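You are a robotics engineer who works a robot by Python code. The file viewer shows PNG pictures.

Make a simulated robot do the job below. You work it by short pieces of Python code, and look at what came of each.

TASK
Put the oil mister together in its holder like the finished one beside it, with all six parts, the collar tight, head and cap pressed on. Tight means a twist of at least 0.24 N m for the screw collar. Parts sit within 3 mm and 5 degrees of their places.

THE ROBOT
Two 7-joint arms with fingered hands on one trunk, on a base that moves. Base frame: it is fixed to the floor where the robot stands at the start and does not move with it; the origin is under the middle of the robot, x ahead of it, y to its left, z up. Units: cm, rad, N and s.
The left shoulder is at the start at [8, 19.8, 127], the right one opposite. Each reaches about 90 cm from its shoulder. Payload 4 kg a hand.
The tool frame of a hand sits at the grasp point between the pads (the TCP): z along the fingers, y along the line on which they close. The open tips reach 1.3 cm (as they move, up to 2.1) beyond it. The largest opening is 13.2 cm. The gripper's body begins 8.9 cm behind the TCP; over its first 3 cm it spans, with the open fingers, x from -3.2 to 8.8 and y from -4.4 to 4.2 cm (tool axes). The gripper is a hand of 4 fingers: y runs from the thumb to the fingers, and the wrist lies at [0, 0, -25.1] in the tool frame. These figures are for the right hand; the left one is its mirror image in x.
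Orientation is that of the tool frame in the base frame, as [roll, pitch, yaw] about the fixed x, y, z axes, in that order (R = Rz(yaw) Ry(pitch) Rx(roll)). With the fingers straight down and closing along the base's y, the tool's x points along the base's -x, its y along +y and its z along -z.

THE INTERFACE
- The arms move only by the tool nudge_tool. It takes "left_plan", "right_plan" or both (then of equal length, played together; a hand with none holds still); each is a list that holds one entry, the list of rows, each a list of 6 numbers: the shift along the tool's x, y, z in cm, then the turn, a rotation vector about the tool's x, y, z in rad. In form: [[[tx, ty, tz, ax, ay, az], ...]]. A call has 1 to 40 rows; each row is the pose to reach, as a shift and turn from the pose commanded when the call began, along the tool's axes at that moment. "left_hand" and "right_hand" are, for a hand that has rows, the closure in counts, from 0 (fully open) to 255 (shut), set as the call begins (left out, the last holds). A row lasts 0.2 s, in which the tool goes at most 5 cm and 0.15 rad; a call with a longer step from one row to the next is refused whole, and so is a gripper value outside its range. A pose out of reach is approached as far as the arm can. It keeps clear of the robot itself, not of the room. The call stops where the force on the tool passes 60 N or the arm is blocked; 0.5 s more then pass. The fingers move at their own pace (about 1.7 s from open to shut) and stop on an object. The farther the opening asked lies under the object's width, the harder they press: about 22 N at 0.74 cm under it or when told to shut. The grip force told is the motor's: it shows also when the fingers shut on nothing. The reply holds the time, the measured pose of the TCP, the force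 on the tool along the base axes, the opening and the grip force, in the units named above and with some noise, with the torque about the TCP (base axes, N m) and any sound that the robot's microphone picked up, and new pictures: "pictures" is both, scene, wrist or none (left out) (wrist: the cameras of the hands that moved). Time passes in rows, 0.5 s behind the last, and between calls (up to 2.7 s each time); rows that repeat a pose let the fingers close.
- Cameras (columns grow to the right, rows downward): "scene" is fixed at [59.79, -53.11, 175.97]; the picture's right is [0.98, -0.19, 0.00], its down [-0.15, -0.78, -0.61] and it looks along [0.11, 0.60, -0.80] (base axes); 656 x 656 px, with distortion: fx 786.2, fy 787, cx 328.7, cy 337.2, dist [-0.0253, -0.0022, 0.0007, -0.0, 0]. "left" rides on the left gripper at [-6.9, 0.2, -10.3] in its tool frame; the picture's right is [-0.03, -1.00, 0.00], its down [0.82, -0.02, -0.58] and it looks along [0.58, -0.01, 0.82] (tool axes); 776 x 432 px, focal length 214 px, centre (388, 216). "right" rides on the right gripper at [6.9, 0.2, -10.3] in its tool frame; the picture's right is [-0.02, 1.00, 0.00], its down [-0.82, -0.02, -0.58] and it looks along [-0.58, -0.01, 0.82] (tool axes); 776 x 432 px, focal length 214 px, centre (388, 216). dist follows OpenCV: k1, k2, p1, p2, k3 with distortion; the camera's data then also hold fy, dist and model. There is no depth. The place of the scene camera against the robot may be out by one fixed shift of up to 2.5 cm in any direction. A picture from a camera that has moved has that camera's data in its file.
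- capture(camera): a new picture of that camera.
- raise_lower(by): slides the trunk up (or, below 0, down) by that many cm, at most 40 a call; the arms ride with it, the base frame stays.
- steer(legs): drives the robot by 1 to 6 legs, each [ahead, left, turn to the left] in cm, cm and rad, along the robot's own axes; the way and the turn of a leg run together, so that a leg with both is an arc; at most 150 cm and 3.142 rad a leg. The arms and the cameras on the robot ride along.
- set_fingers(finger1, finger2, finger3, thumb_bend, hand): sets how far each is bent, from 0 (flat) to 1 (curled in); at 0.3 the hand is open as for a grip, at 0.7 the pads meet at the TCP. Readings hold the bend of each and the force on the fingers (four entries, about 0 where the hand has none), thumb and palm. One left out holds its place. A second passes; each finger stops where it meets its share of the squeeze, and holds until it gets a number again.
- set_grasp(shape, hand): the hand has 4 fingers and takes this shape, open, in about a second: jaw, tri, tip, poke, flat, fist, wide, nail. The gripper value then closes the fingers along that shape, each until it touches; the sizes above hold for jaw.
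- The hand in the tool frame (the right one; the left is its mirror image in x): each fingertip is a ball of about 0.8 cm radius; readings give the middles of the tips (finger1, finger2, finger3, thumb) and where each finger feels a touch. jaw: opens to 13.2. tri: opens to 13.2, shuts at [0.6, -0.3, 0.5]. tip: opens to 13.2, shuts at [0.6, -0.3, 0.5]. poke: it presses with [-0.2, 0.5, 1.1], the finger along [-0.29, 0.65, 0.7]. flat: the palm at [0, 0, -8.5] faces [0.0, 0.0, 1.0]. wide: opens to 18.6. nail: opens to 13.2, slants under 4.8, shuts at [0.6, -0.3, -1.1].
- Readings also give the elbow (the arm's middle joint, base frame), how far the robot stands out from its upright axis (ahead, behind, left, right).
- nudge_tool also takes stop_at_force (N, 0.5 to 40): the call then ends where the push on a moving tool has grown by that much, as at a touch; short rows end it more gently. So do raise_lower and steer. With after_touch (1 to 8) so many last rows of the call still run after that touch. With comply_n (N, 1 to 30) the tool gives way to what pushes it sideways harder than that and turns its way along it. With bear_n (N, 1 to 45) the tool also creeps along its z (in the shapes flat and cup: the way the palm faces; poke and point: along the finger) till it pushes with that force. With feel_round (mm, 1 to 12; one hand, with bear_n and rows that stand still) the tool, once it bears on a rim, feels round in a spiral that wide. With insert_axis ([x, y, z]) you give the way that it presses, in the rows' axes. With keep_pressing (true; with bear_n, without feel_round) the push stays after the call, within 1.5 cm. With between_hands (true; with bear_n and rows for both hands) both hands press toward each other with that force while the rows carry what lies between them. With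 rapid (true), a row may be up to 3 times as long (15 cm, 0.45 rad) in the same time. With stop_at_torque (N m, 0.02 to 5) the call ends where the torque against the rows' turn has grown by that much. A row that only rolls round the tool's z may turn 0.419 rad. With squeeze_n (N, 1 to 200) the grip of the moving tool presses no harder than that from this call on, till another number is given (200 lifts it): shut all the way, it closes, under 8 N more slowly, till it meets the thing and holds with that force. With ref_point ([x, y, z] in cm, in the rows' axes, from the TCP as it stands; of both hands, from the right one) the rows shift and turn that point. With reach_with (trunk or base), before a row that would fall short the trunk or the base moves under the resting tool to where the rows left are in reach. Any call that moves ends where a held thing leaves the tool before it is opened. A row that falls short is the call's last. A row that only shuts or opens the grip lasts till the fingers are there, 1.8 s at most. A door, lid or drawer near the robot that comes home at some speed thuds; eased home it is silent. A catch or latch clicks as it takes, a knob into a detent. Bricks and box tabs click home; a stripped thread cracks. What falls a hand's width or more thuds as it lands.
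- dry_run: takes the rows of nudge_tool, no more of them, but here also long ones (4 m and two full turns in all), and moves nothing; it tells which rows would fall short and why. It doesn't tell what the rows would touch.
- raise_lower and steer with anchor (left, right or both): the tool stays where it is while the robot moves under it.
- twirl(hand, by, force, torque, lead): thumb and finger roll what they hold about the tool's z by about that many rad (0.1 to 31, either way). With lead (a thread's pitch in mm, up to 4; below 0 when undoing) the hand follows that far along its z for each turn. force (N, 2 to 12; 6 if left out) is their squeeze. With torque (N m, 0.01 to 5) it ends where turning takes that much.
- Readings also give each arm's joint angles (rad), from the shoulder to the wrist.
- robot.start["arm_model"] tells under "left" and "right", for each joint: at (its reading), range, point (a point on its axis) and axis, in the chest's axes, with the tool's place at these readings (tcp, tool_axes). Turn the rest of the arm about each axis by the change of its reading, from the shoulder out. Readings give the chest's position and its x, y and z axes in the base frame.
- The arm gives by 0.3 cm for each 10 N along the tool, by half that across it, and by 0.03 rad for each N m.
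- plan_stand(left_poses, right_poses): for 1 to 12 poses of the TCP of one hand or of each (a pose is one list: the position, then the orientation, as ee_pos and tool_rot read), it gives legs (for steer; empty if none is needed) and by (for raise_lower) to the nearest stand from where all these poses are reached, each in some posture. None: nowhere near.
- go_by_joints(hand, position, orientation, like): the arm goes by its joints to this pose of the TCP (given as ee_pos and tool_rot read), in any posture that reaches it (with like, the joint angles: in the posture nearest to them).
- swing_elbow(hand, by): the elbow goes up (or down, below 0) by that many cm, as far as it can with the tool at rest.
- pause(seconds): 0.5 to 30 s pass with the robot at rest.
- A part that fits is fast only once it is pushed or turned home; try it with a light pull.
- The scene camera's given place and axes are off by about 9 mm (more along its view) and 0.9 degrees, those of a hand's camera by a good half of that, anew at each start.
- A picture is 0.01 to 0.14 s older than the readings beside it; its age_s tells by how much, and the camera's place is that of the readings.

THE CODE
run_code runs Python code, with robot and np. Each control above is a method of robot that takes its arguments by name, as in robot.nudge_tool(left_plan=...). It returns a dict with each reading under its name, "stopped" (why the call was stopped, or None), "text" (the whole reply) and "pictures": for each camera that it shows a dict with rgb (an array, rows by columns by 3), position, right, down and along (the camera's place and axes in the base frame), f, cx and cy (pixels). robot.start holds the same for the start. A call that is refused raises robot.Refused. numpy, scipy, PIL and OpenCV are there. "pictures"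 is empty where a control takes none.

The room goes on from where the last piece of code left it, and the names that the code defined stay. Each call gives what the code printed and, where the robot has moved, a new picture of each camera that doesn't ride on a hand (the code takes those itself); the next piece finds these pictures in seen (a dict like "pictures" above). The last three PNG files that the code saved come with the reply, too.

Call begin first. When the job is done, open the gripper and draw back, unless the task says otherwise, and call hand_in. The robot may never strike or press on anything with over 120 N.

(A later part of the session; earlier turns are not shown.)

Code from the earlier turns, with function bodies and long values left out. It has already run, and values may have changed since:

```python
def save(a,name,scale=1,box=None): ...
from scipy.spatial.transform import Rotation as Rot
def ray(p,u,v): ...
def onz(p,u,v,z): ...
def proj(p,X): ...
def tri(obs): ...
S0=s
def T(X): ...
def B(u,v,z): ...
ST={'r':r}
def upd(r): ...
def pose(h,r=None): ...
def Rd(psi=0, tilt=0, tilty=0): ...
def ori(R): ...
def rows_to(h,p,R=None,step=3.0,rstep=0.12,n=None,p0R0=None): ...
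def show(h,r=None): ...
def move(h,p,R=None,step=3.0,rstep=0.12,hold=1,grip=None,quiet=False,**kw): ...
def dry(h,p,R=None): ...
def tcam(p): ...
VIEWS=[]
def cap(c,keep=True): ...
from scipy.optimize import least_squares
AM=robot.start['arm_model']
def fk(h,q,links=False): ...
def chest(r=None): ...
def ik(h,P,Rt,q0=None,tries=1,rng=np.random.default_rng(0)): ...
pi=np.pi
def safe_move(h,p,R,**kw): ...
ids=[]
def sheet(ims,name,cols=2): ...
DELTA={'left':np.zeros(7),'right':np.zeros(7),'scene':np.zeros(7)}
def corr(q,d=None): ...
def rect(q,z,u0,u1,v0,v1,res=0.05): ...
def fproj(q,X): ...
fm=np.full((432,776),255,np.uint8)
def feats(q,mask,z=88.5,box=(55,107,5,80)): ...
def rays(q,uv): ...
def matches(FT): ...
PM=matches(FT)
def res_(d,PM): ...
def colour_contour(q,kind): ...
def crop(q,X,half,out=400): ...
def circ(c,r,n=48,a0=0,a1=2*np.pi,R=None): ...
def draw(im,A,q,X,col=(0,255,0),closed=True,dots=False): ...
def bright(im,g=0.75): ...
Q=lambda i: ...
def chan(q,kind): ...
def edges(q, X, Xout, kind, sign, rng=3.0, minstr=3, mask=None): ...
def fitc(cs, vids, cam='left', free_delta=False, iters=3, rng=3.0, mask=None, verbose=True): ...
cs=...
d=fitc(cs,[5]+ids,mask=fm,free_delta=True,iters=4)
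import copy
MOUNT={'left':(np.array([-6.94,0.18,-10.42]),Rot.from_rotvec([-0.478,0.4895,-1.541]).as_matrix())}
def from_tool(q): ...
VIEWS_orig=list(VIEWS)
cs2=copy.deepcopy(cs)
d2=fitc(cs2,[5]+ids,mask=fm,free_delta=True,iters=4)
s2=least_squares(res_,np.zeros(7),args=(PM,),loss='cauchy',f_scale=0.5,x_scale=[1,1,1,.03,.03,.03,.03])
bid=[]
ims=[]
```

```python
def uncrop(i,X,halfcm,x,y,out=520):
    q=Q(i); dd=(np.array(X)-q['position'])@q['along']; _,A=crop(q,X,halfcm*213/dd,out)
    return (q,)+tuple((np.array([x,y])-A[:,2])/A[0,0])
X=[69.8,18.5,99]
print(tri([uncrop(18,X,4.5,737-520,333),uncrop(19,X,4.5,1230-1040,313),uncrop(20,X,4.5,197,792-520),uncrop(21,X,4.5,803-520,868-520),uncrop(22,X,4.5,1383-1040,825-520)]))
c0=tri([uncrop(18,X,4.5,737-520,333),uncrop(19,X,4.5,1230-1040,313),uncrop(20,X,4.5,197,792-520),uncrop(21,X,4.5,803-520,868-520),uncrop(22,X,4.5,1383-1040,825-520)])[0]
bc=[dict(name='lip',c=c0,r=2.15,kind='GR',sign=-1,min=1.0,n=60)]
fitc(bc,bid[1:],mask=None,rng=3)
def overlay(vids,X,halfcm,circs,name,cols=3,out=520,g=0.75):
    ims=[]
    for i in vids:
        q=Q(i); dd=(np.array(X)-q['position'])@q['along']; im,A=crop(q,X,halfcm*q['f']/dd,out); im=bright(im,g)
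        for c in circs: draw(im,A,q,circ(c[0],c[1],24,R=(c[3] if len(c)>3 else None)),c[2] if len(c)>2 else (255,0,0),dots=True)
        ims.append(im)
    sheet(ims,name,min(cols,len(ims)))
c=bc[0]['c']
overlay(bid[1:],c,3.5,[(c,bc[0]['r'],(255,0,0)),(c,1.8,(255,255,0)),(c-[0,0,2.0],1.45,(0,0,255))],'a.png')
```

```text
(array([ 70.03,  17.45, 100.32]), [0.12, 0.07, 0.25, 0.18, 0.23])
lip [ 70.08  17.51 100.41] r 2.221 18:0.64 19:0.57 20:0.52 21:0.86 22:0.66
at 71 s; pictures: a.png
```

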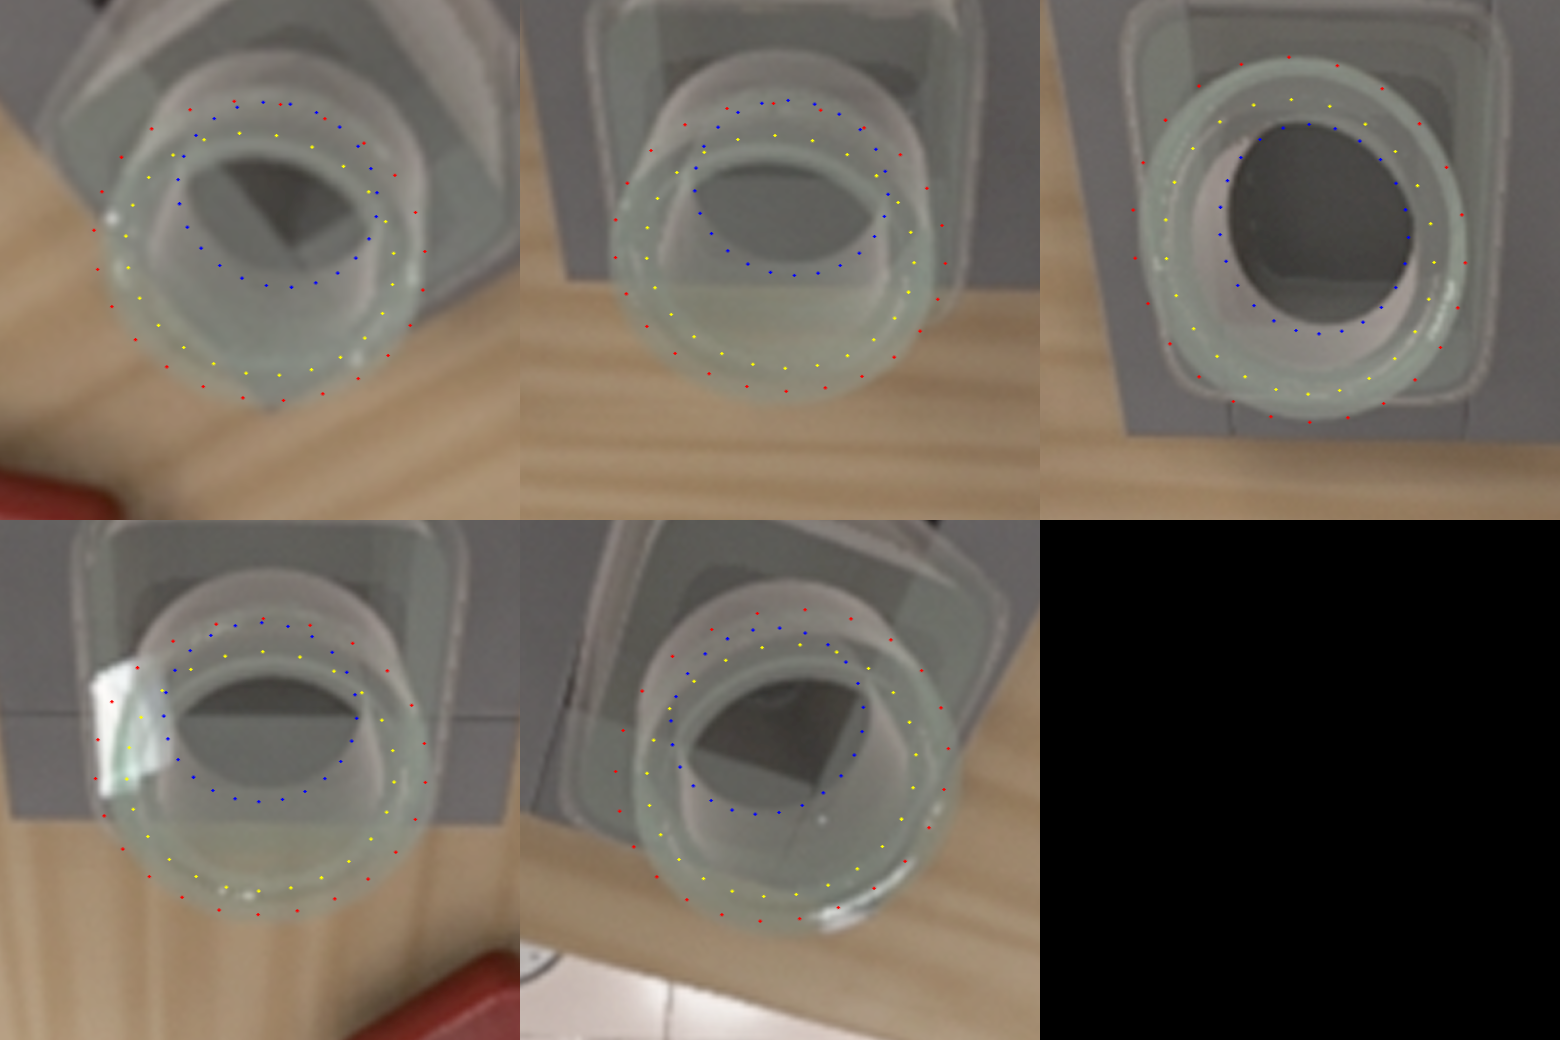

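```python
for i in bid:
    q=VIEWS[i];p,R=q['tool'];C=np.stack([q['right'],q['down'],q['along']],1)
    print(i,R.T@(q['position']-p),np.array2string(Rot.from_matrix(R.T@C).as_rotvec(),precision=4), 'world diff',q['position']-from_tool(q)['position'])
for i in [5]+ids:
    q=VIEWS[i]; print(i,'world diff',q['position']-from_tool(q)['position'],q['tool'][0],q['age_s'])
pts={18:(737-520,333),19:(1230-1040,313),20:(197,792-520),21:(803-520,868-520),22:(1383-1040,825-520)}
PX={i:uncrop(i,X,4.5,*pts[i])[1:] for i in pts}
print(tri([(corr(from_tool(VIEWS[i]),d2),)+PX[i] for i in PX]))
for i in PX: print(i,onz(Q(i),*PX[i],100.3),onz(corr(from_tool(VIEWS[i]),d2),*PX[i],99.9))
```

```text
17 [ -7.     0.27 -10.47] [-0.4786  0.4892 -1.5399] world diff [-0.1  -0.04  0.05]
18 [ -6.9    0.25 -10.33] [-0.4766  0.4906 -1.5412] world diff [-0.   -0.08 -0.09]
19 [ -6.98   0.34 -10.47] [-0.4757  0.4903 -1.541 ] world diff [-0.04 -0.16  0.05]
20 [ -7.06   0.15 -10.37] [-0.4796  0.4892 -1.5384] world diff [-0.12  0.03 -0.05]
21 [ -6.96   0.13 -10.54] [-0.4803  0.4908 -1.5408] world diff [0.05 0.02 0.12]
22 [ -6.79   0.23 -10.57] [-0.4783  0.4888 -1.5444] world diff [-0.15  0.    0.15]
5 world diff [-0.2  -0.01 -0.08] [ 86.88  42.17 114.21] 0.028
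6 world diff [-0.03 -0.06 -0.17] [ 86.03  42.02 107.32] 0.024
7 world diff [-0.18 -0.09 -0.04] [ 83.14  42.21 100.  ] 0.032
8 world diff [-0.1   0.05  0.02] [ 82.81  44.66 100.08] 0.038
9 world diff [-0.1   0.1  -0.16] [ 79.95  48.02 101.93] 0.044
10 world diff [ 0.18 -0.04  0.15] [ 82.    49.93 101.87] 0.053
11 world diff [-0.09  0.03  0.16] [ 84.09  48.05 103.  ] 0.027
12 world diff [-0.05 -0.12 -0.05] [ 82.97  50.07 103.16] 0.05
13 world diff [0.07 0.02 0.02] [ 76.07  41.92 103.74] 0.039
14 world diff [ 0.04 -0.03 -0.  ] [ 73.77  42.07 104.05] 0.046
15 world diff [-0.03 -0.05  0.21] [ 74.04  46.   104.03] 0.054
16 world diff [0.02 0.02 0.07] [ 72.07  45.93 100.99] 0.028
(array([70.11, 17.46, 99.92]), [0.09, 0.08, 0.14, 0.07, 0.2])
18 [ 70.06  17.56 100.3 ] [70.14 17.54 99.9 ]
19 [ 70.11  17.4  100.3 ] [70.21 17.5  99.9 ]
20 [ 69.8   17.56 100.3 ] [69.98 17.46 99.9 ]
21 [ 70.2   17.51 100.3 ] [70.13 17.53 99.9 ]
22 [ 69.97  17.2  100.3 ] [70.12 17.25 99.9 ]
at 71 s; pictures: none, as the robot has not moved
```

```python
move('left',[70,20,108],Rd(0.8),quiet=True)
move('left',[80,28,108],Rd(pi/2),quiet=True)
def grip(h,val,n=1,**kw):
    return upd(robot.nudge_tool(**{h+'_plan':[[[0,0,0,0,0,0]]*n],h+'_hand':int(val)},**kw))
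ims=[];ims2=[];FV=[]
for shape,vals in (('jaw',(120,180,220,255)),('tri',(180,230)),('tip',(180,230))):
    upd(robot.set_grasp(shape=shape,hand='left'))
    for v in vals:
        r=grip('left',v,3); print(shape,v,r['left_width'],r['left_fingertips'],r['left_bend'])
        q=cap('left'); q['tips']=r['left_fingertips']; FV.append(q['id']); sc=cap('scene',False)
        ims.append(q['rgb']); ims2.append(crop(sc,[80,29.5,114],90,380)[0])
sheet(ims,'a.png',2);sheet(ims2,'b.png',4)
```

```text
jaw 120 6.95 [[-1.8, 4.17, 0.5], [1.81, 4.19, 0.59], [1.83, -4.26, 0.64], [-1.83, -4.3, 0.52]] [0.49, 0.49, 0.49, 0.49]
jaw 180 3.76 [[-1.83, 2.63, 0.63], [1.78, 2.7, 0.61], [1.75, -2.7, 0.59], [-1.76, -2.66, 0.49]] [0.59, 0.59, 0.58, 0.58]
jaw 220 1.65 [[-1.75, 1.6, 0.45], [1.8, 1.58, 0.55], [1.75, -1.68, 0.46], [-1.84, -1.66, 0.5]] [0.65, 0.65, 0.65, 0.65]
jaw 255 0.0 [[-1.84, 0.59, 0.45], [1.8, 0.51, 0.55], [1.79, -0.44, 0.52], [-1.78, -0.49, 0.42]] [0.71, 0.71, 0.71, 0.7]
tri 180 3.88 [[-1.76, 2.7, 0.55], [1.71, 2.69, 0.45], [1.82, -2.73, 0.57], [-1.81, -2.63, 0.56]] [0.59, 0.59, 0.58, 0.58]
tri 230 1.26 [[-1.79, 1.43, 0.47], [1.77, 1.41, 0.44], [1.78, -1.4, 0.52], [-1.79, -1.44, 0.45]] [0.66, 0.66, 0.66, 0.66]
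tip 180 3.76 [[-1.85, 2.76, 0.5], [1.78, 2.69, 0.45], [1.76, -2.7, 0.51], [-1.77, -2.81, 0.59]] [0.58, 0.58, 0.58, 0.59]
tip 230 1.39 [[-1.77, 1.4, 0.5], [1.92, 1.4, 0.5], [1.81, -1.39, 0.48], [-1.76, -1.36, 0.55]] [0.67, 0.67, 0.67, 0.66]
at 92 s; pictures: scene, a.png, b.png
```

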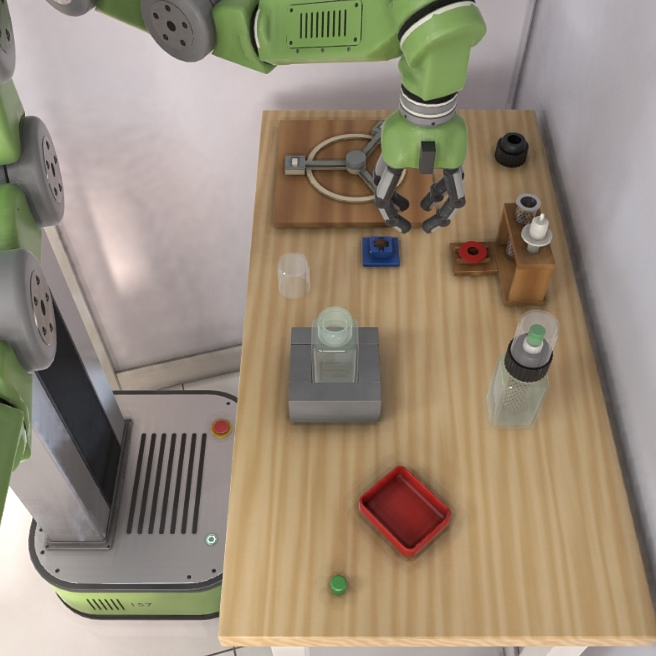

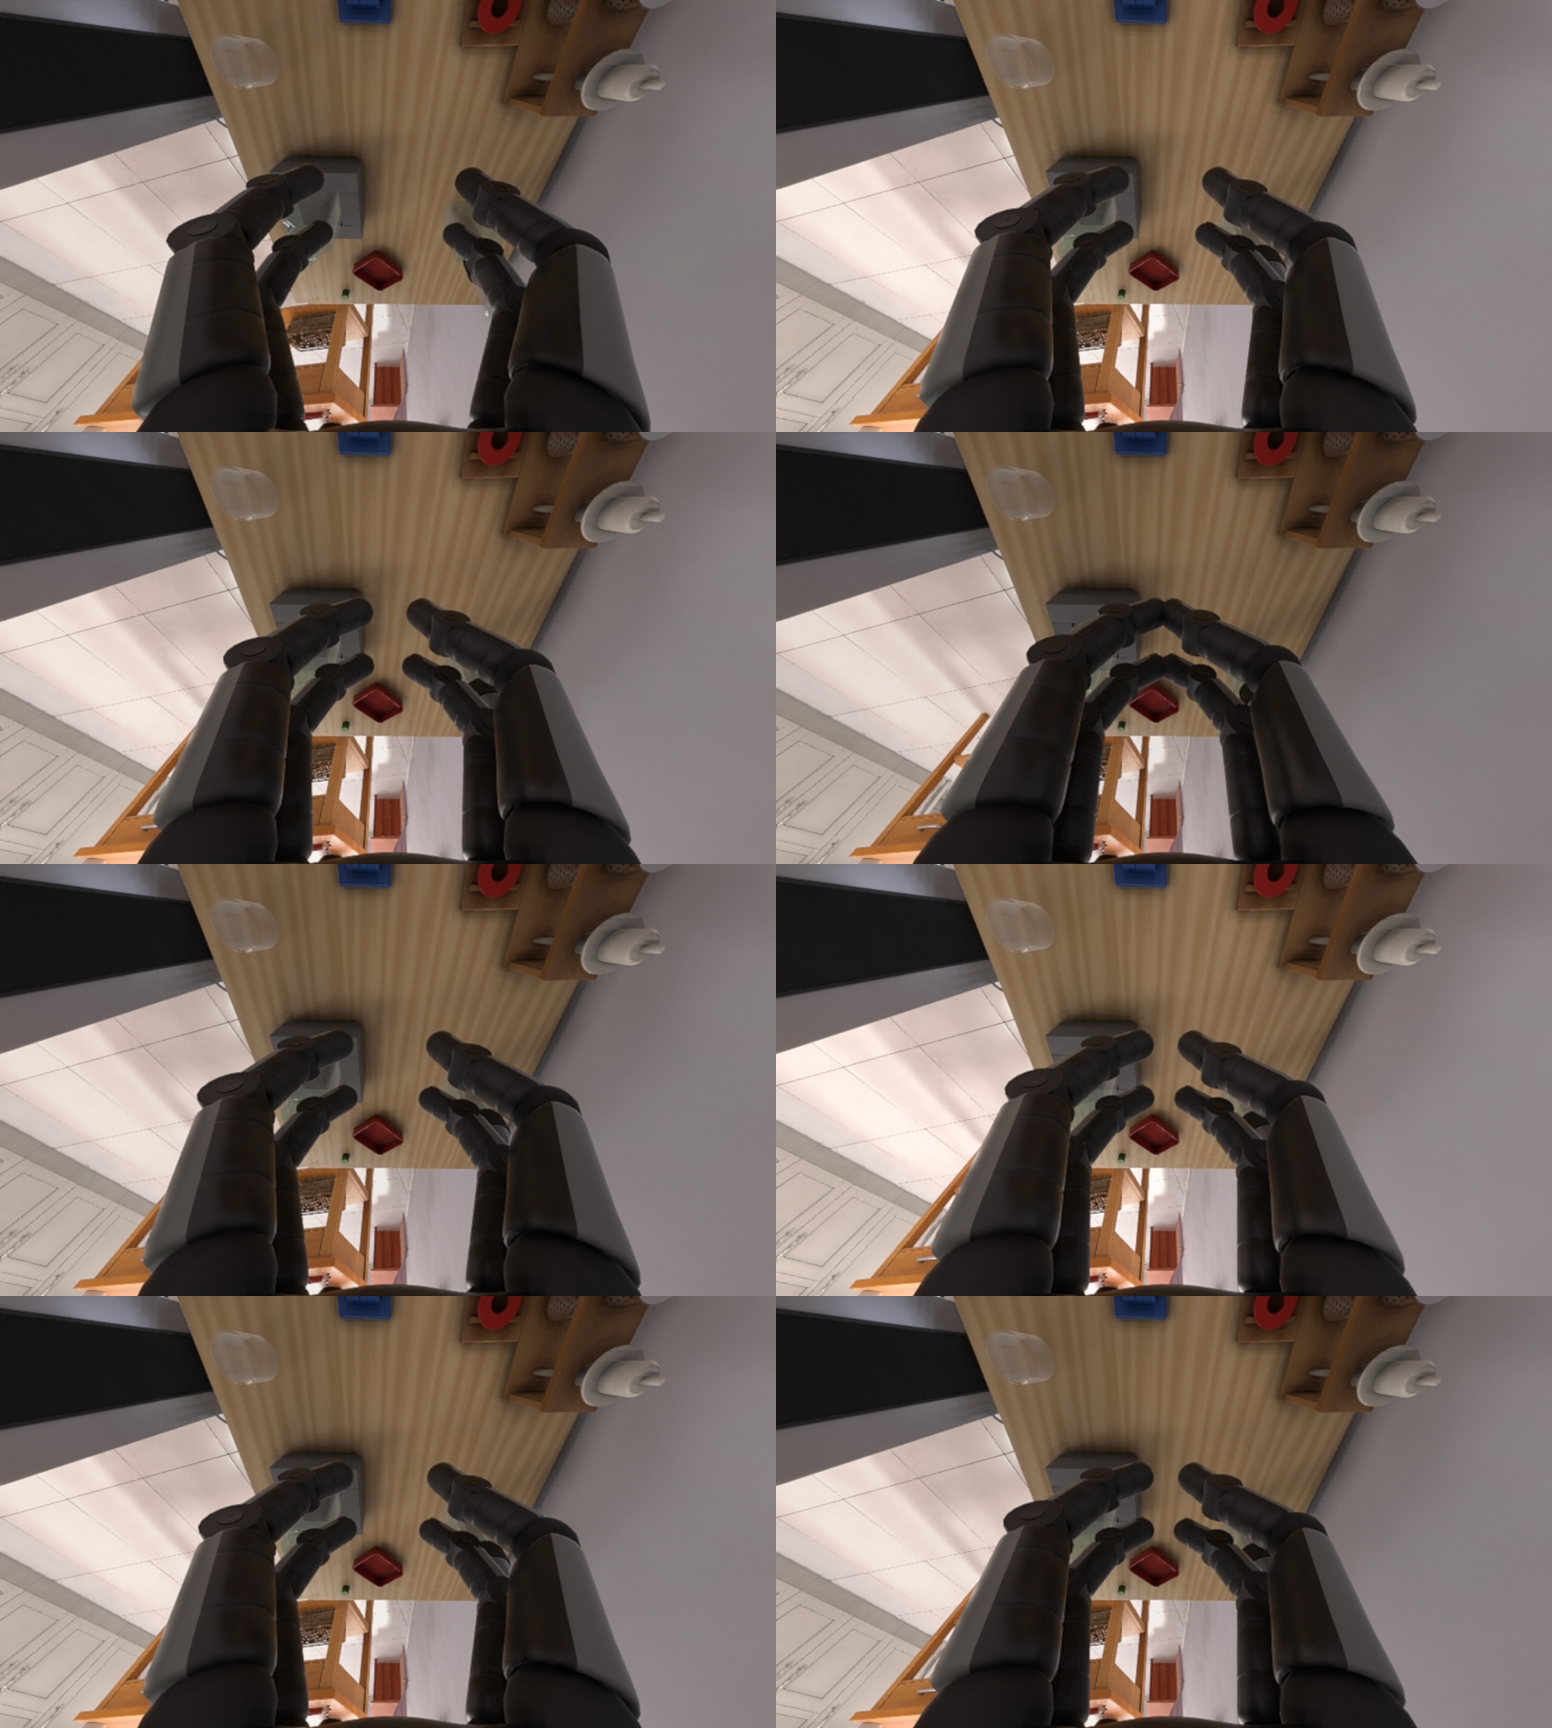

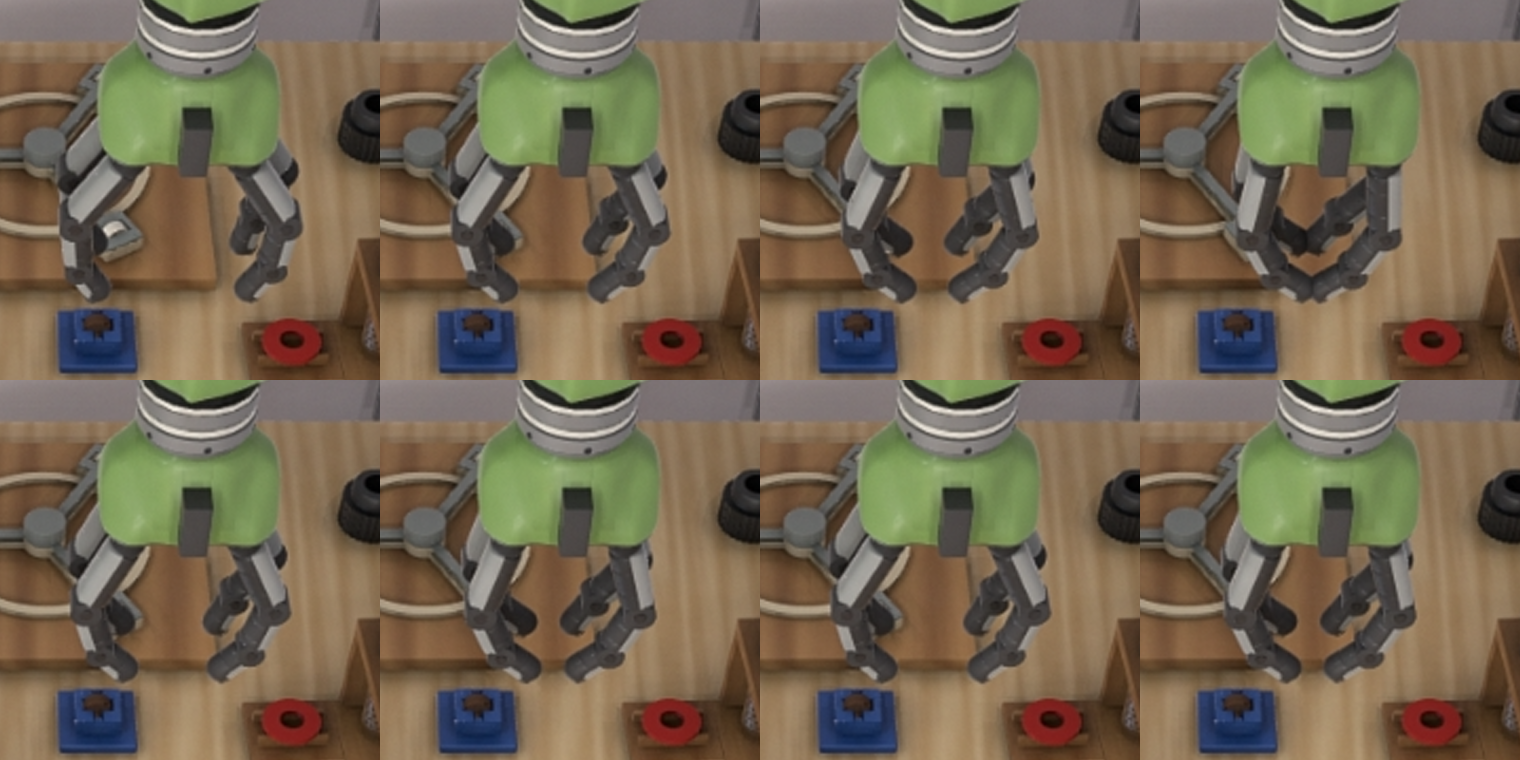

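```python
def toolcam(q,d):
    o=dict(q); t,Rm=MOUNT[q['cam']]; o['position']=t.copy(); o['right'],o['down'],o['along']=Rm.T; return corr(o,d)
def sphere_outline(q,c,r,n=24):
    c=np.array(c,float); w=c-q['position']; D=np.linalg.norm(w); w/=D
    a=np.cross(w,[0.3,0.5,0.8]);a/=np.linalg.norm(a);b=np.cross(w,a)
    cc=c-w*r*r/D; rr=r*np.sqrt(1-r*r/D/D); t=np.linspace(0,2*pi,n,endpoint=False)
    return cc+rr*(np.cos(t)[:,None]*a+np.sin(t)[:,None]*b)
ims=[]
for i in FV[:3]:
    q=VIEWS[i]; w=np.mean(np.abs(np.array(q['tips'])[:,1]))
    tc=toolcam(q,d); im,A=crop(tc,[0,0,0.5],105,1260); im=bright(im,0.5)
    for dd,col in((d,(255,0,0)),(d2,(0,255,0))):
        for sx in(-1.8,1.8):
            for sy in(-w,w): draw(im,A,toolcam(q,dd),sphere_outline(toolcam(q,dd),[sx,sy,0.52],0.8),col,dots=True)
    ims.append(im[300:900])
sheet(ims,'a.png',1)
```

```text
at 92 s; pictures: a.png
```

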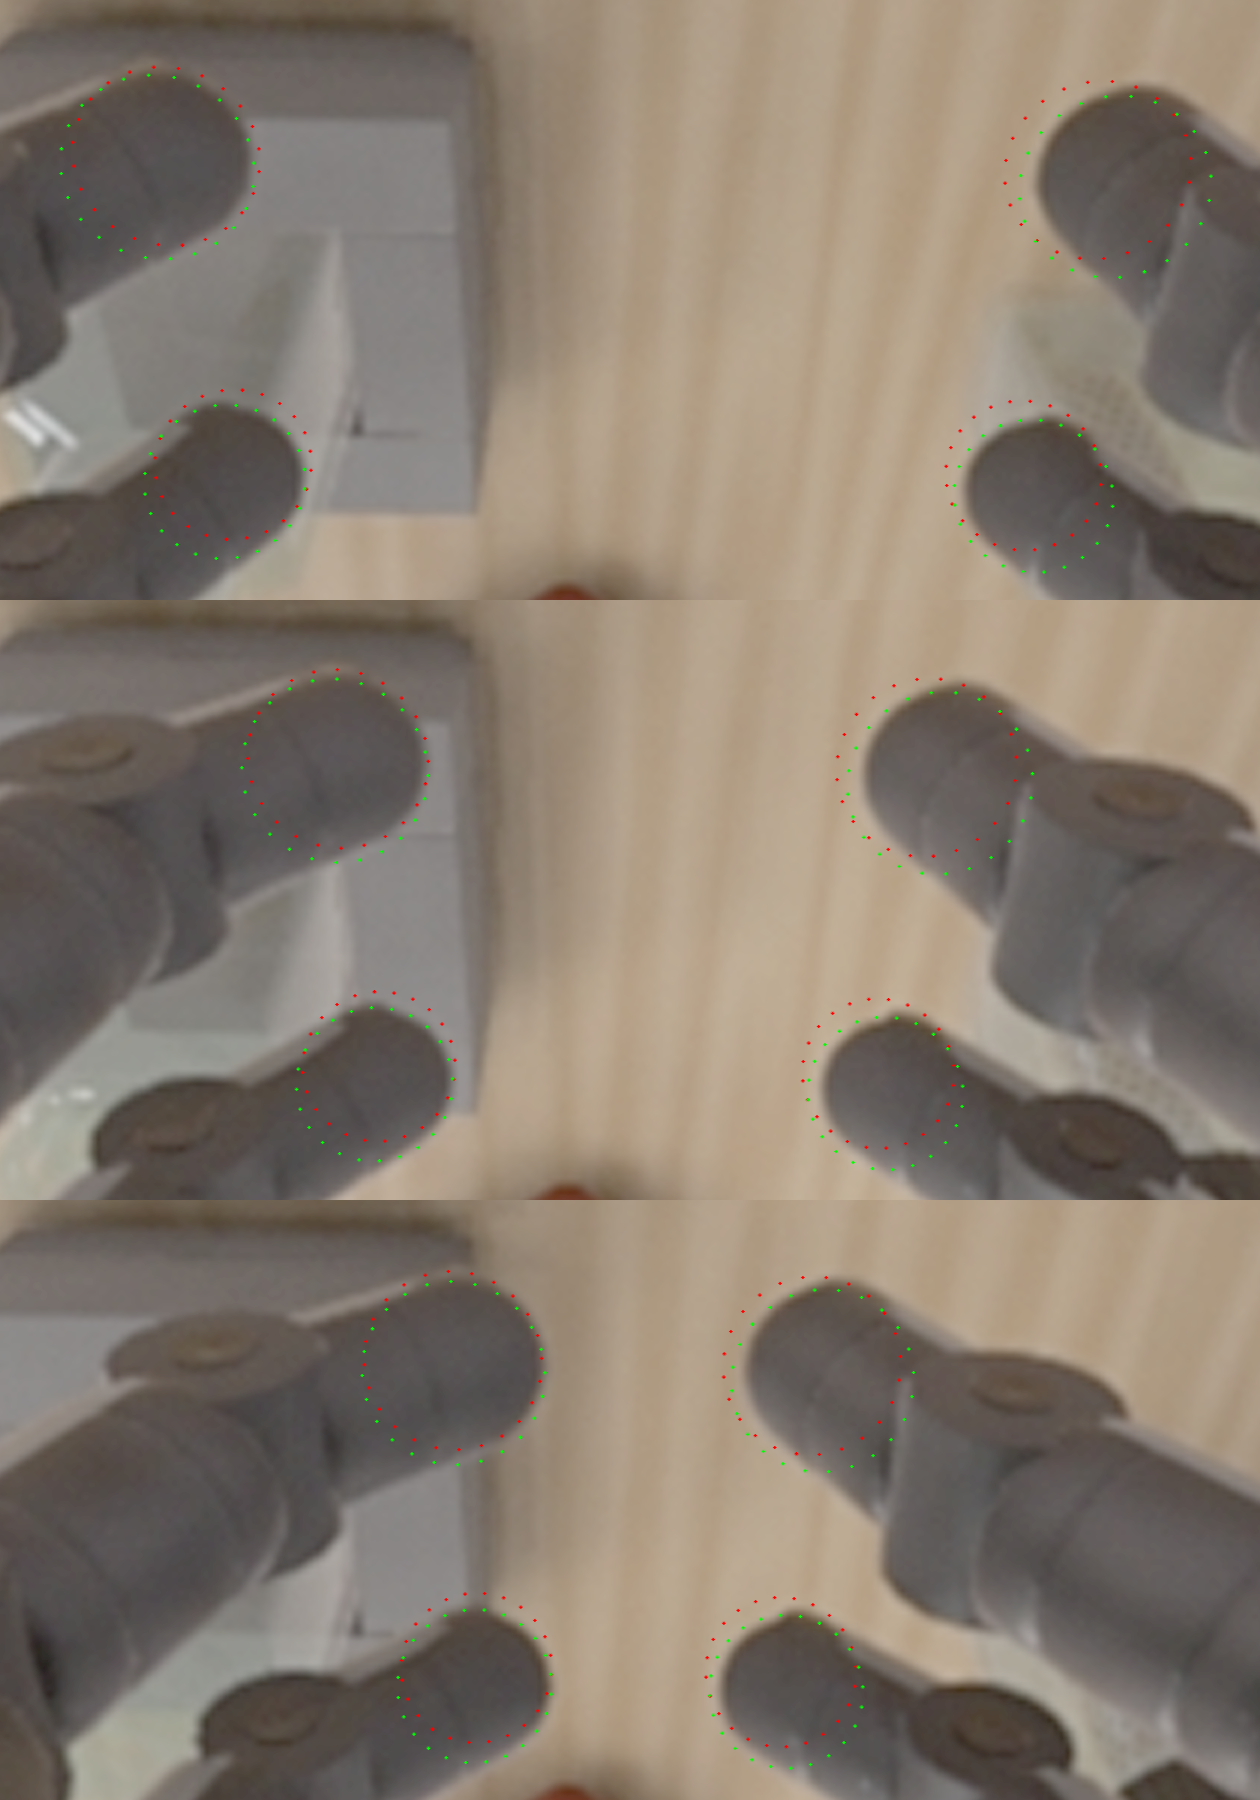

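```python
VO=list(VIEWS)  # originals
def blend(q,w):
    o=from_tool(q)
    for k in('position','right','down','along'): o[k]=w*o[k]+(1-w)*q[k]
    return o
# fingertip edge observations
tipobs=[]
for i in FV[:3]+FV[4:]:
    q=VO[i]; w=np.mean(np.abs(np.array(q['tips'])[:,1])); tc=toolcam(q,d2)
    for sx in(-1.8,1.8):
        for sy in(-w,w):
            c=np.array([sx,sy,0.52]); O=sphere_outline(tc,c,0.78,48);O2=sphere_outline(tc,c,0.85,48)
            e,nr,ok=edges(tc,O,O2,'R',1,2.5,4)
            axis=np.array([0,-np.sign(sy)*0.7,0.7])
            ok&=((O-c)/0.8)@axis>0.15
            tipobs.append((c,e[ok],nr[ok],ok))
def tipres(dd,rad):
    tc=toolcam(VO[FV[0]],dd)
    return np.concatenate([((fproj(tc,sphere_outline(tc,c,rad,48)[ok])-e)*nr).sum(1) for c,e,nr,ok in tipobs])
for w in (0,0.3,0.5,0.7,1.0):
    for i in [5]+ids: VIEWS[i]=blend(VO[i],w)
    s3=least_squares(lambda x:np.r_[res_(x[:7],PM),2*tipres(x[:7],x[7])],np.r_[d2,0.78],loss='cauchy',f_scale=0.5,x_scale=[1,1,1,.03,.03,.03,.03,1])
    print(w,round(s3.cost,1),np.array2string(s3.x,precision=4),np.median(abs(res_(s3.x[:7],PM))),np.median(abs(tipres(s3.x[:7],s3.x[7]))))
```

```text
0 862.8 [ 0.0084 -0.3242  0.6702 -0.0037 -0.0019  0.0037 -0.0046  0.7545] 0.5296733119960533 0.3135815065637276
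0.3 826.1 [ 0.0012 -0.3125  0.667  -0.0027 -0.0013  0.0039 -0.004   0.7552] 0.48996975706603885 0.2954073999235485
0.5 814.8 [-0.0044 -0.3045  0.6685 -0.0019 -0.0008  0.004  -0.0036  0.756 ] 0.4813543539206575 0.28816236983541343
0.7 815.2 [-0.0111 -0.2966  0.6752 -0.0011 -0.0003  0.0041 -0.0034  0.7569] 0.48393712060929883 0.27678605528743805
1.0 839.2 [-0.0233 -0.2847  0.6902  0.0001  0.0006  0.0041 -0.0031  0.7585] 0.5103940983367203 0.2771781263744523
at 92 s; pictures: none, as the robot has not moved
```

```python
for i in range(len(VO)):
    if VO[i]['cam']=='left': VIEWS[i]=blend(VO[i],0.55)
s3=least_squares(lambda x:np.r_[res_(np.r_[x[:6],0],PM),2*tipres(np.r_[x[:6],0],x[6])],np.r_[d2[:6],0.78],loss='cauchy',f_scale=0.5,x_scale=[1,1,1,.03,.03,.03,1])
print(s3.cost,np.array2string(s3.x,precision=4))
DELTA['left']=np.r_[s3.x[:6],0]
def cap(c,keep=True):
    q=tcam(robot.capture(camera=c)['pictures'][c]); q['cam']=c
    if c!='scene':
        q['tool']=pose(c); q['raw']=dict(q)
        if c in MOUNT: q=blend(q,0.55)
    if keep: q['id']=len(VIEWS); VIEWS.append(q)
    return q
cs=copy.deepcopy(cs2); fitc(cs,[5]+ids,mask=fm)
bc=[dict(name='lip',c=[70.1,17.5,99.9],r=2.15,kind='GR',sign=-1,min=1.0,n=60)]
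fitc(bc,bid[1:],rng=3)
fo=[dict(name='fout',c=cs[2]['c'],r=1.7,kind='I',sign=-1,min=2)]
fitc(fo,[5,6,7,9,11,15,16],mask=fm)
c=bc[0]['c']
overlay(bid[1:],c,3.5,[(c,bc[0]['r'],(255,0,0)),(c,1.8,(255,255,0)),(c-[0,0,2.0],1.4,(0,0,255))],'a.png')
f=cs[2]['c']
overlay([6,7,9,11,15,16],f-[0,0,4.5],7.5,[(f,fo[0]['r']),(f-[0,0,1.5],1.25,(0,255,0)),(f-[0,0,10.9],1.25,(0,255,0))],'b.png')
```

```text
814.9678573652066 [-0.0063 -0.2917  0.612  -0.0009 -0.0006  0.0039  0.7553]
ghole [90.63 40.1  88.31] r 0.800 5:0.31 6:0.31 7:0.09 8:0.69 9:0.71 10:0.25 11:0.30 12:0.09 13:0.20 14:0.32 15:0.40 16:0.20
gout [90.66 40.09 88.16] r 2.098 5:0.21 6:0.40 7:0.25 8:0.49 9:0.65 10:0.41 11:0.21 12:0.19 13:0.21 14:0.40 15:0.30 16:0.30
fin [96.96 40.31 98.14] r 1.072 5:0.10 6:0.10 7:0.20 9:0.68 11:0.51 15:0.18 16:0.25
ringo [73.5  59.43 87.74] r 8.191 5:0.30 6:0.64 7:0.20 8:0.58 9:0.20 10:0.59 11:0.60 12:0.42 13:0.64 14:0.19 15:1.02 16:0.31
ringi [73.49 59.45 87.73] r 7.335 5:0.40 6:0.70 7:0.19 8:0.30 9:0.30 10:0.80 11:0.70 12:0.31 13:1.00 14:0.20 15:0.91 16:0.20
lip [70.1  17.49 99.98] r 2.203 18:0.82 19:0.52 20:0.87 21:0.97 22:0.78
fout [96.9  40.34 98.16] r 1.694 5:0.12 6:0.25 7:0.50 9:0.66 11:0.61 15:0.35 16:0.38
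at 92 s; pictures: a.png, b.png
```

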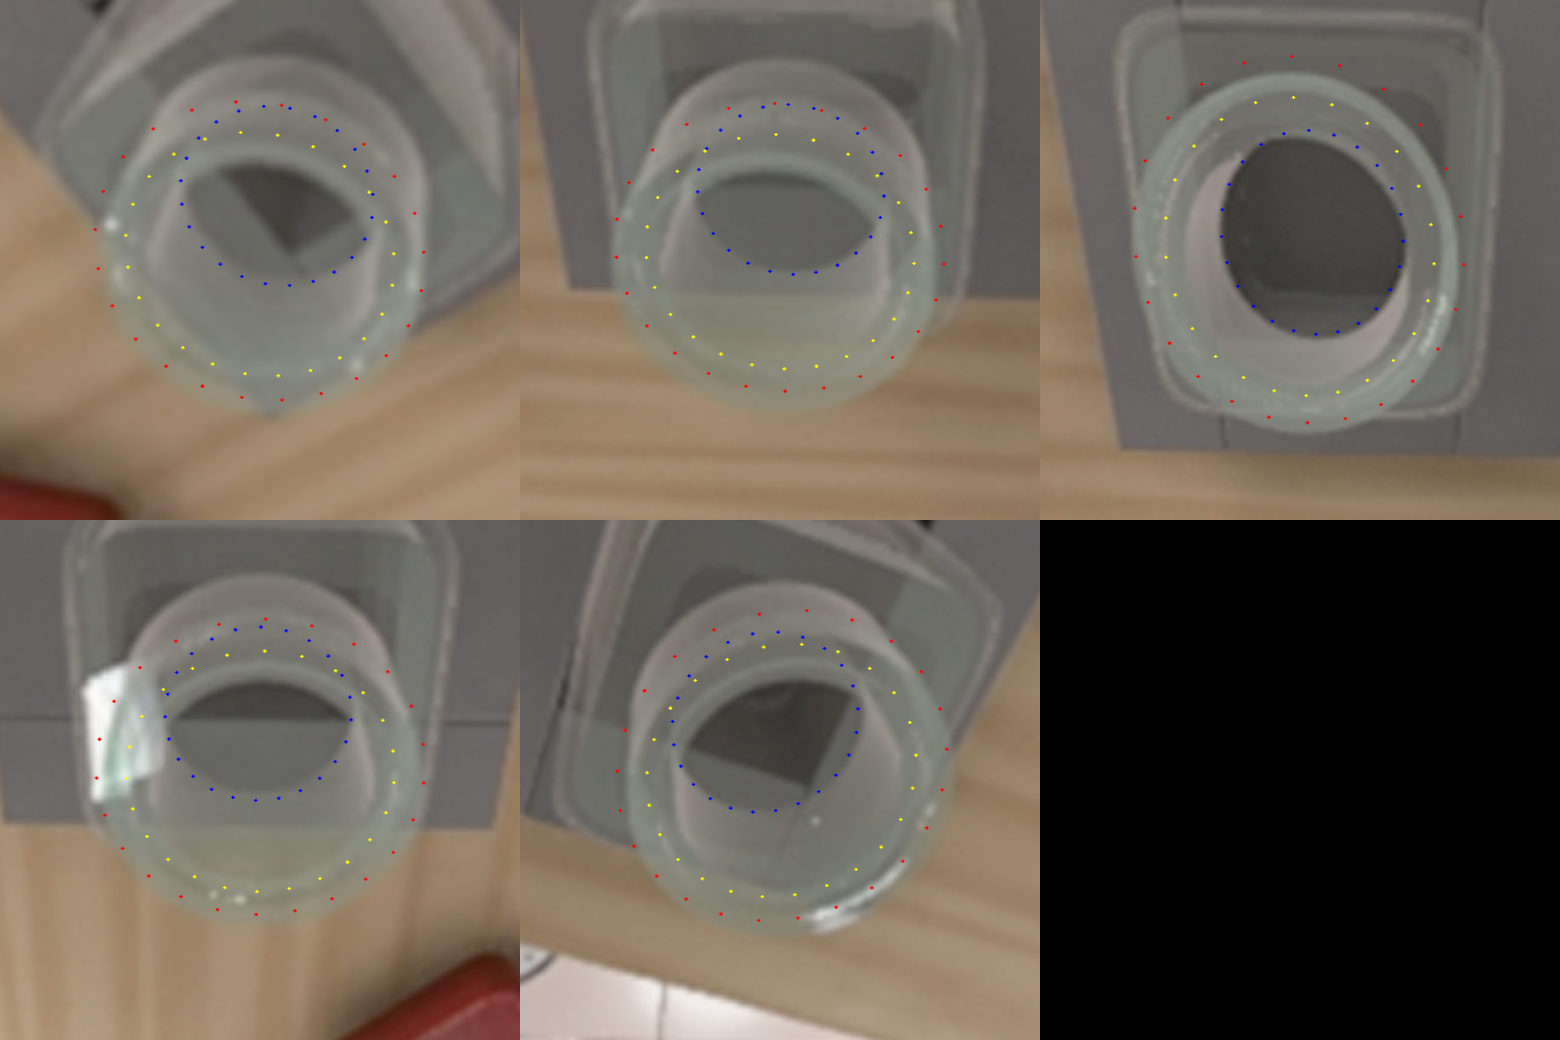

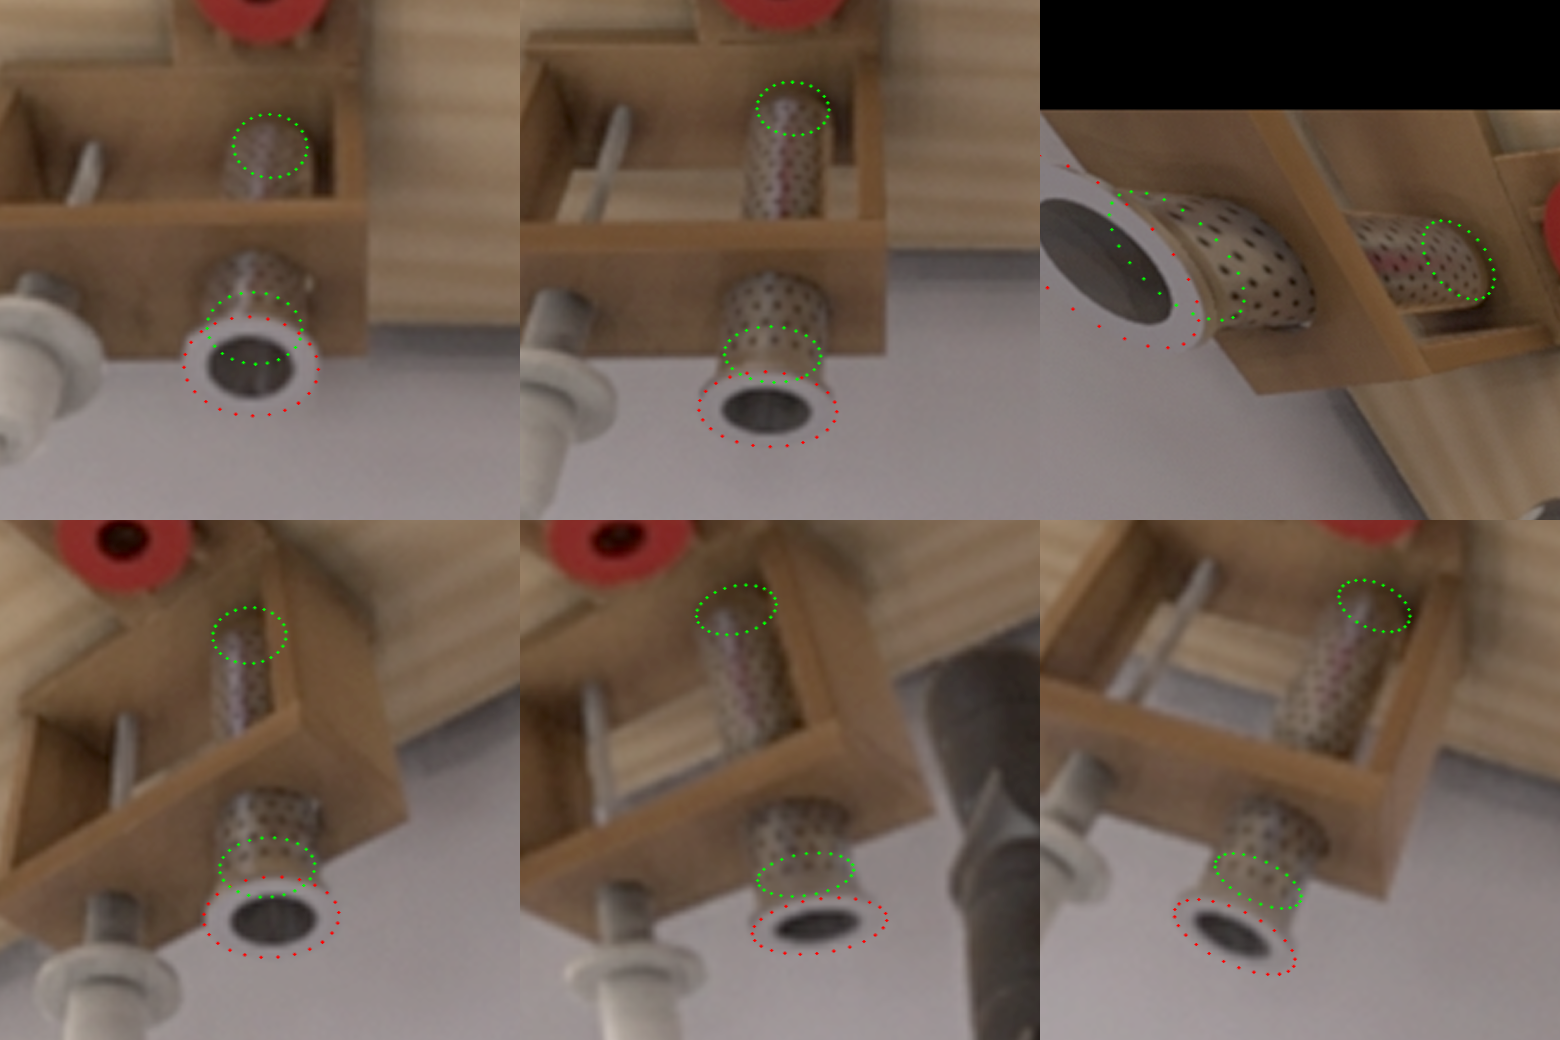

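```python
def fit_pts(obs,c0,r0,fixr=None):
    # obs: list (q,u,v) on a horizontal circle
    def f(x):
        o=[]
        for q,u_,v_ in obs:
            P=fproj(q,circ(x[:3],fixr or x[3],720)); P=P[:-1]
            dd=np.linalg.norm(P-[u_,v_],axis=1);k=dd.argmin(); t=P[(k+1)%len(P)]-P[k-1]; n=np.array([t[1],-t[0]])/np.linalg.norm(t)
            o.append((P[k]-[u_,v_])@n)
        return np.r_[o,1e-3*(x[3]-r0)]
    s=least_squares(f,np.r_[c0,r0],loss='soft_l1',f_scale=0.7,diff_step=1e-5); return s.x,np.median(abs(s.fun))
man={18:[(103,260),(270,417),(423,270),(150,365),(385,362)],19:[(613,255),(778,412),(935,255),(660,362),(895,362)],20:[(1290,73),(1132,235),(1310,432),(1458,270),(1410,130),(1185,115),(1420,385),(1185,380)],21:[(88,760),(255,927),(424,760)],22:[(628,770),(790,933),(950,765)]}
obs=[uncrop(i,c,3.5,x%520,y%520) for i in man for x,y in man[i]]
x,e=fit_pts(obs,[70.1,17.5,100.3],2.17); print(x,e)
BOT=x[:3].copy()
overlay(bid[1:],BOT,3.5,[(BOT,x[3],(255,0,0)),(BOT,1.8,(255,255,0)),(BOT-[0,0,0.35],1.45,(0,0,255))],'a.png')
# scene camera correction from known points
sc=cap('scene'); S1=tcam(S0); S1['cam']='scene'; S1['id']=len(VIEWS); VIEWS.append(S1)
KP=[(BOT,(260+375/5-0.4,230+452/5-0.4)),([90.63,40.1,88.31],(440+165/5-0.4,110+705/5-0.4)),([96.93,40.32,98.15],(440+442/5-0.4,110+459/5-0.4)),([73.42,59.43,89.0],(260+287/3-0.33,100+177/3-0.33))]
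for X_,p_ in KP: print(fproj(S1,X_)[0],p_)
```

```text
[ 70.16  17.5  100.51   2.1 ] 0.44831320200958846
[340.28 331.45] (334.6, 320.0)
[473.05 262.64] (472.6, 250.6)
[527.28 214.2 ] (528.0, 201.4)
[356.61 173.71] (355.3366666666667, 158.67)
at 92 s; pictures: a.png
```

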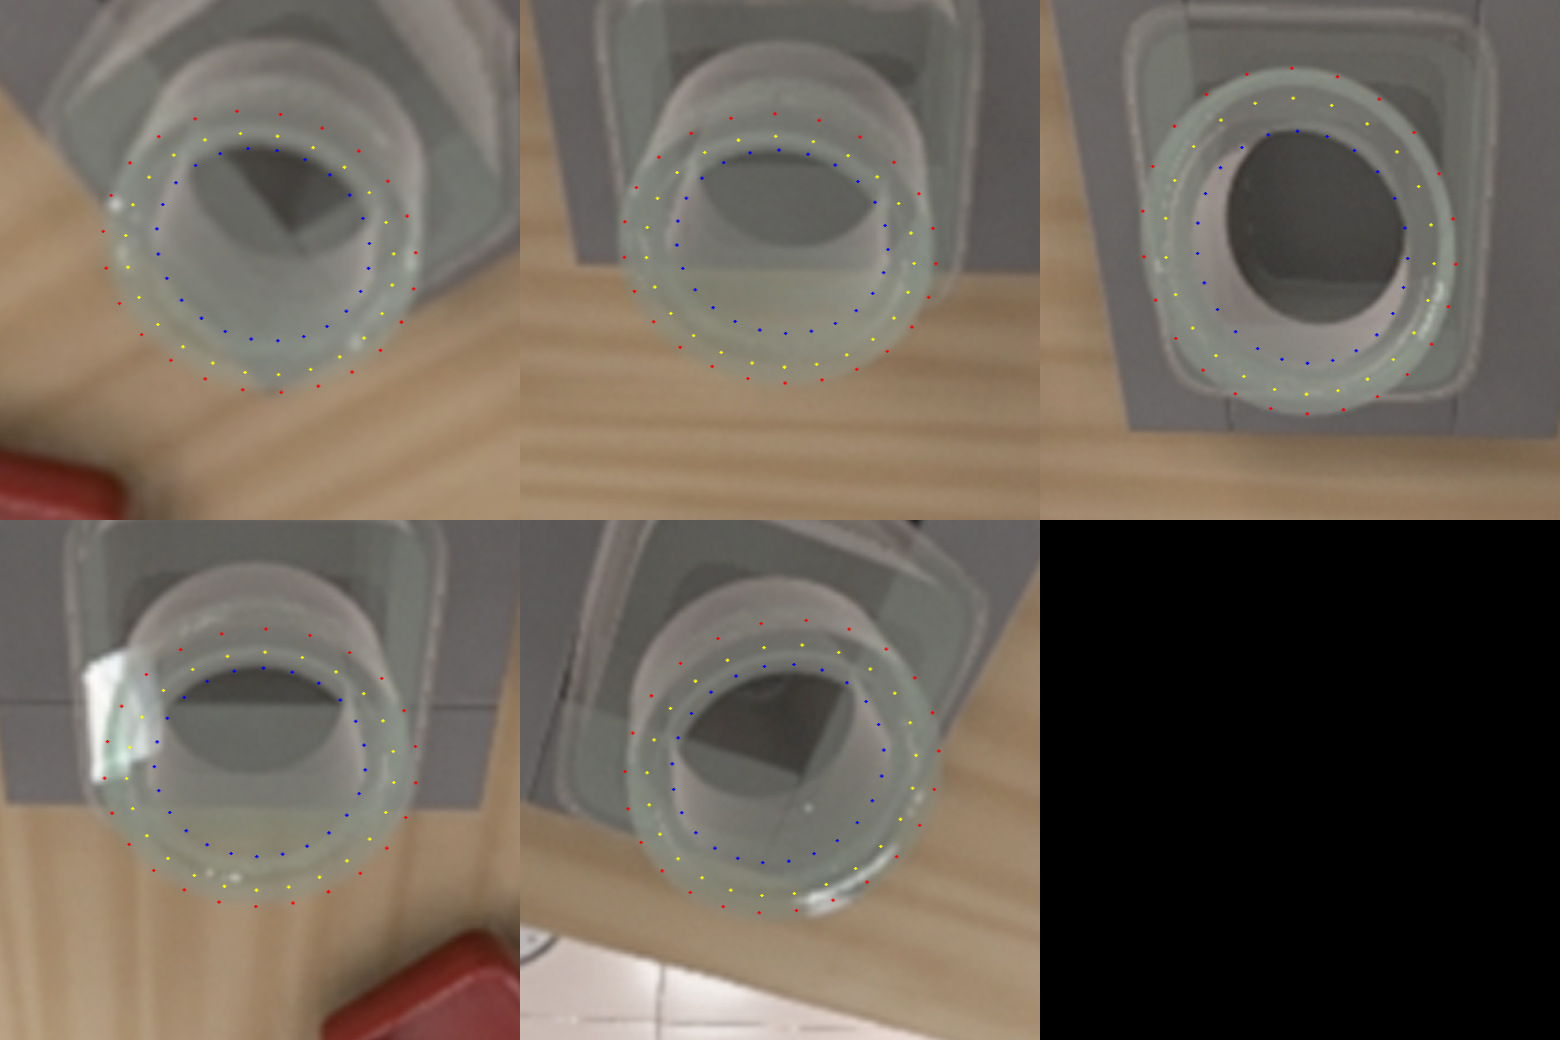

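```python
def Rside(az,el=0,roll=0):
    # tool z horizontal at azimuth az (from +u), raised by el; tool x down (roll 0)
    z=np.array([np.cos(az)*np.cos(el),np.sin(az)*np.cos(el),np.sin(el)])
    x=np.array([np.cos(az)*np.sin(el),np.sin(az)*np.sin(el),-np.cos(el)])
    return np.stack([x,np.cross(z,x),z],1)@Rot.from_euler('z',roll).as_matrix()
def ikw(h,p,R,q0=None,tries=1):
    c,C=chest(); lo,hi=np.array(AM[h]['range']).T; P=C.T@(np.array(p)-c); Rt=C.T@R; sols=[]
    rng=np.random.default_rng(1)
    for k in range(tries):
        q=np.clip(np.array(q0) if (q0 is not None and k==0) else rng.uniform(lo,hi),lo+1e-2,hi-1e-2)
        def f(q):
            pp,RR=fk(h,q); return np.r_[pp-P,30*Rot.from_matrix(RR@Rt.T).as_rotvec()]
        s=least_squares(f,q,bounds=(lo,hi),max_nfev=80,method='dogbox')
        sols.append((round(np.sqrt(2*s.cost),2),s.x))
    return sols
show('right'); print(ST['r']['right_joint angles'])
for az in (pi/2,1.2):
  R=Rside(az,-0.15); campos=BOT+np.array([-np.cos(az),-np.sin(az),0])*21+[0,0,1.5]; p=campos-R@np.array([6.9,0.2,-10.3]); print(az,p)
  for e,qq in ikw('right',p,R,ST['r']['right_joint angles'],8):
    if e<0.3: print(e,qq)
  print(dry('right',p,R).split('\n')[0])
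```

```text
right p [ 49.09 -32.13 109.85] ori [-0.902 -0.002 -0.002] F [0.38 0.68 0.2 ] Tq [-0.03 -0.02  0.  ] w 13.19 g 0.0 ff [0.0, 0.0, 0.1, 0.0, 0.0, 0.0] stop None {}
[1.365, -0.045, 1.459, 0.527, 0.998, -2.517, -1.028]
1.5707963267948966 [ 70.36   7.72 107.29]
right hand would fall short: row 4, 5, 6, 7, 8, 9 (row 4: joint 3, 6 at its end (1 is at the shoulder); short by 4.8 cm and 0.279 rad; the last pose is in reach with the trunk moved by -35.0 cm; with reach_with the robot looks for a place from which the rows are in reach)
1.2 [ 66.8    8.31 107.29]
right hand would fall short: row 5, 6, 7, 8 (row 5: joint 3, 6 at its end (1 is at the shoulder); short by 4.6 cm and 0.244 rad; the last pose is in reach with the trunk moved by -25.0 cm; with reach_with the robot looks for a place from which the rows are in reach)
at 92 s; pictures: scene
```

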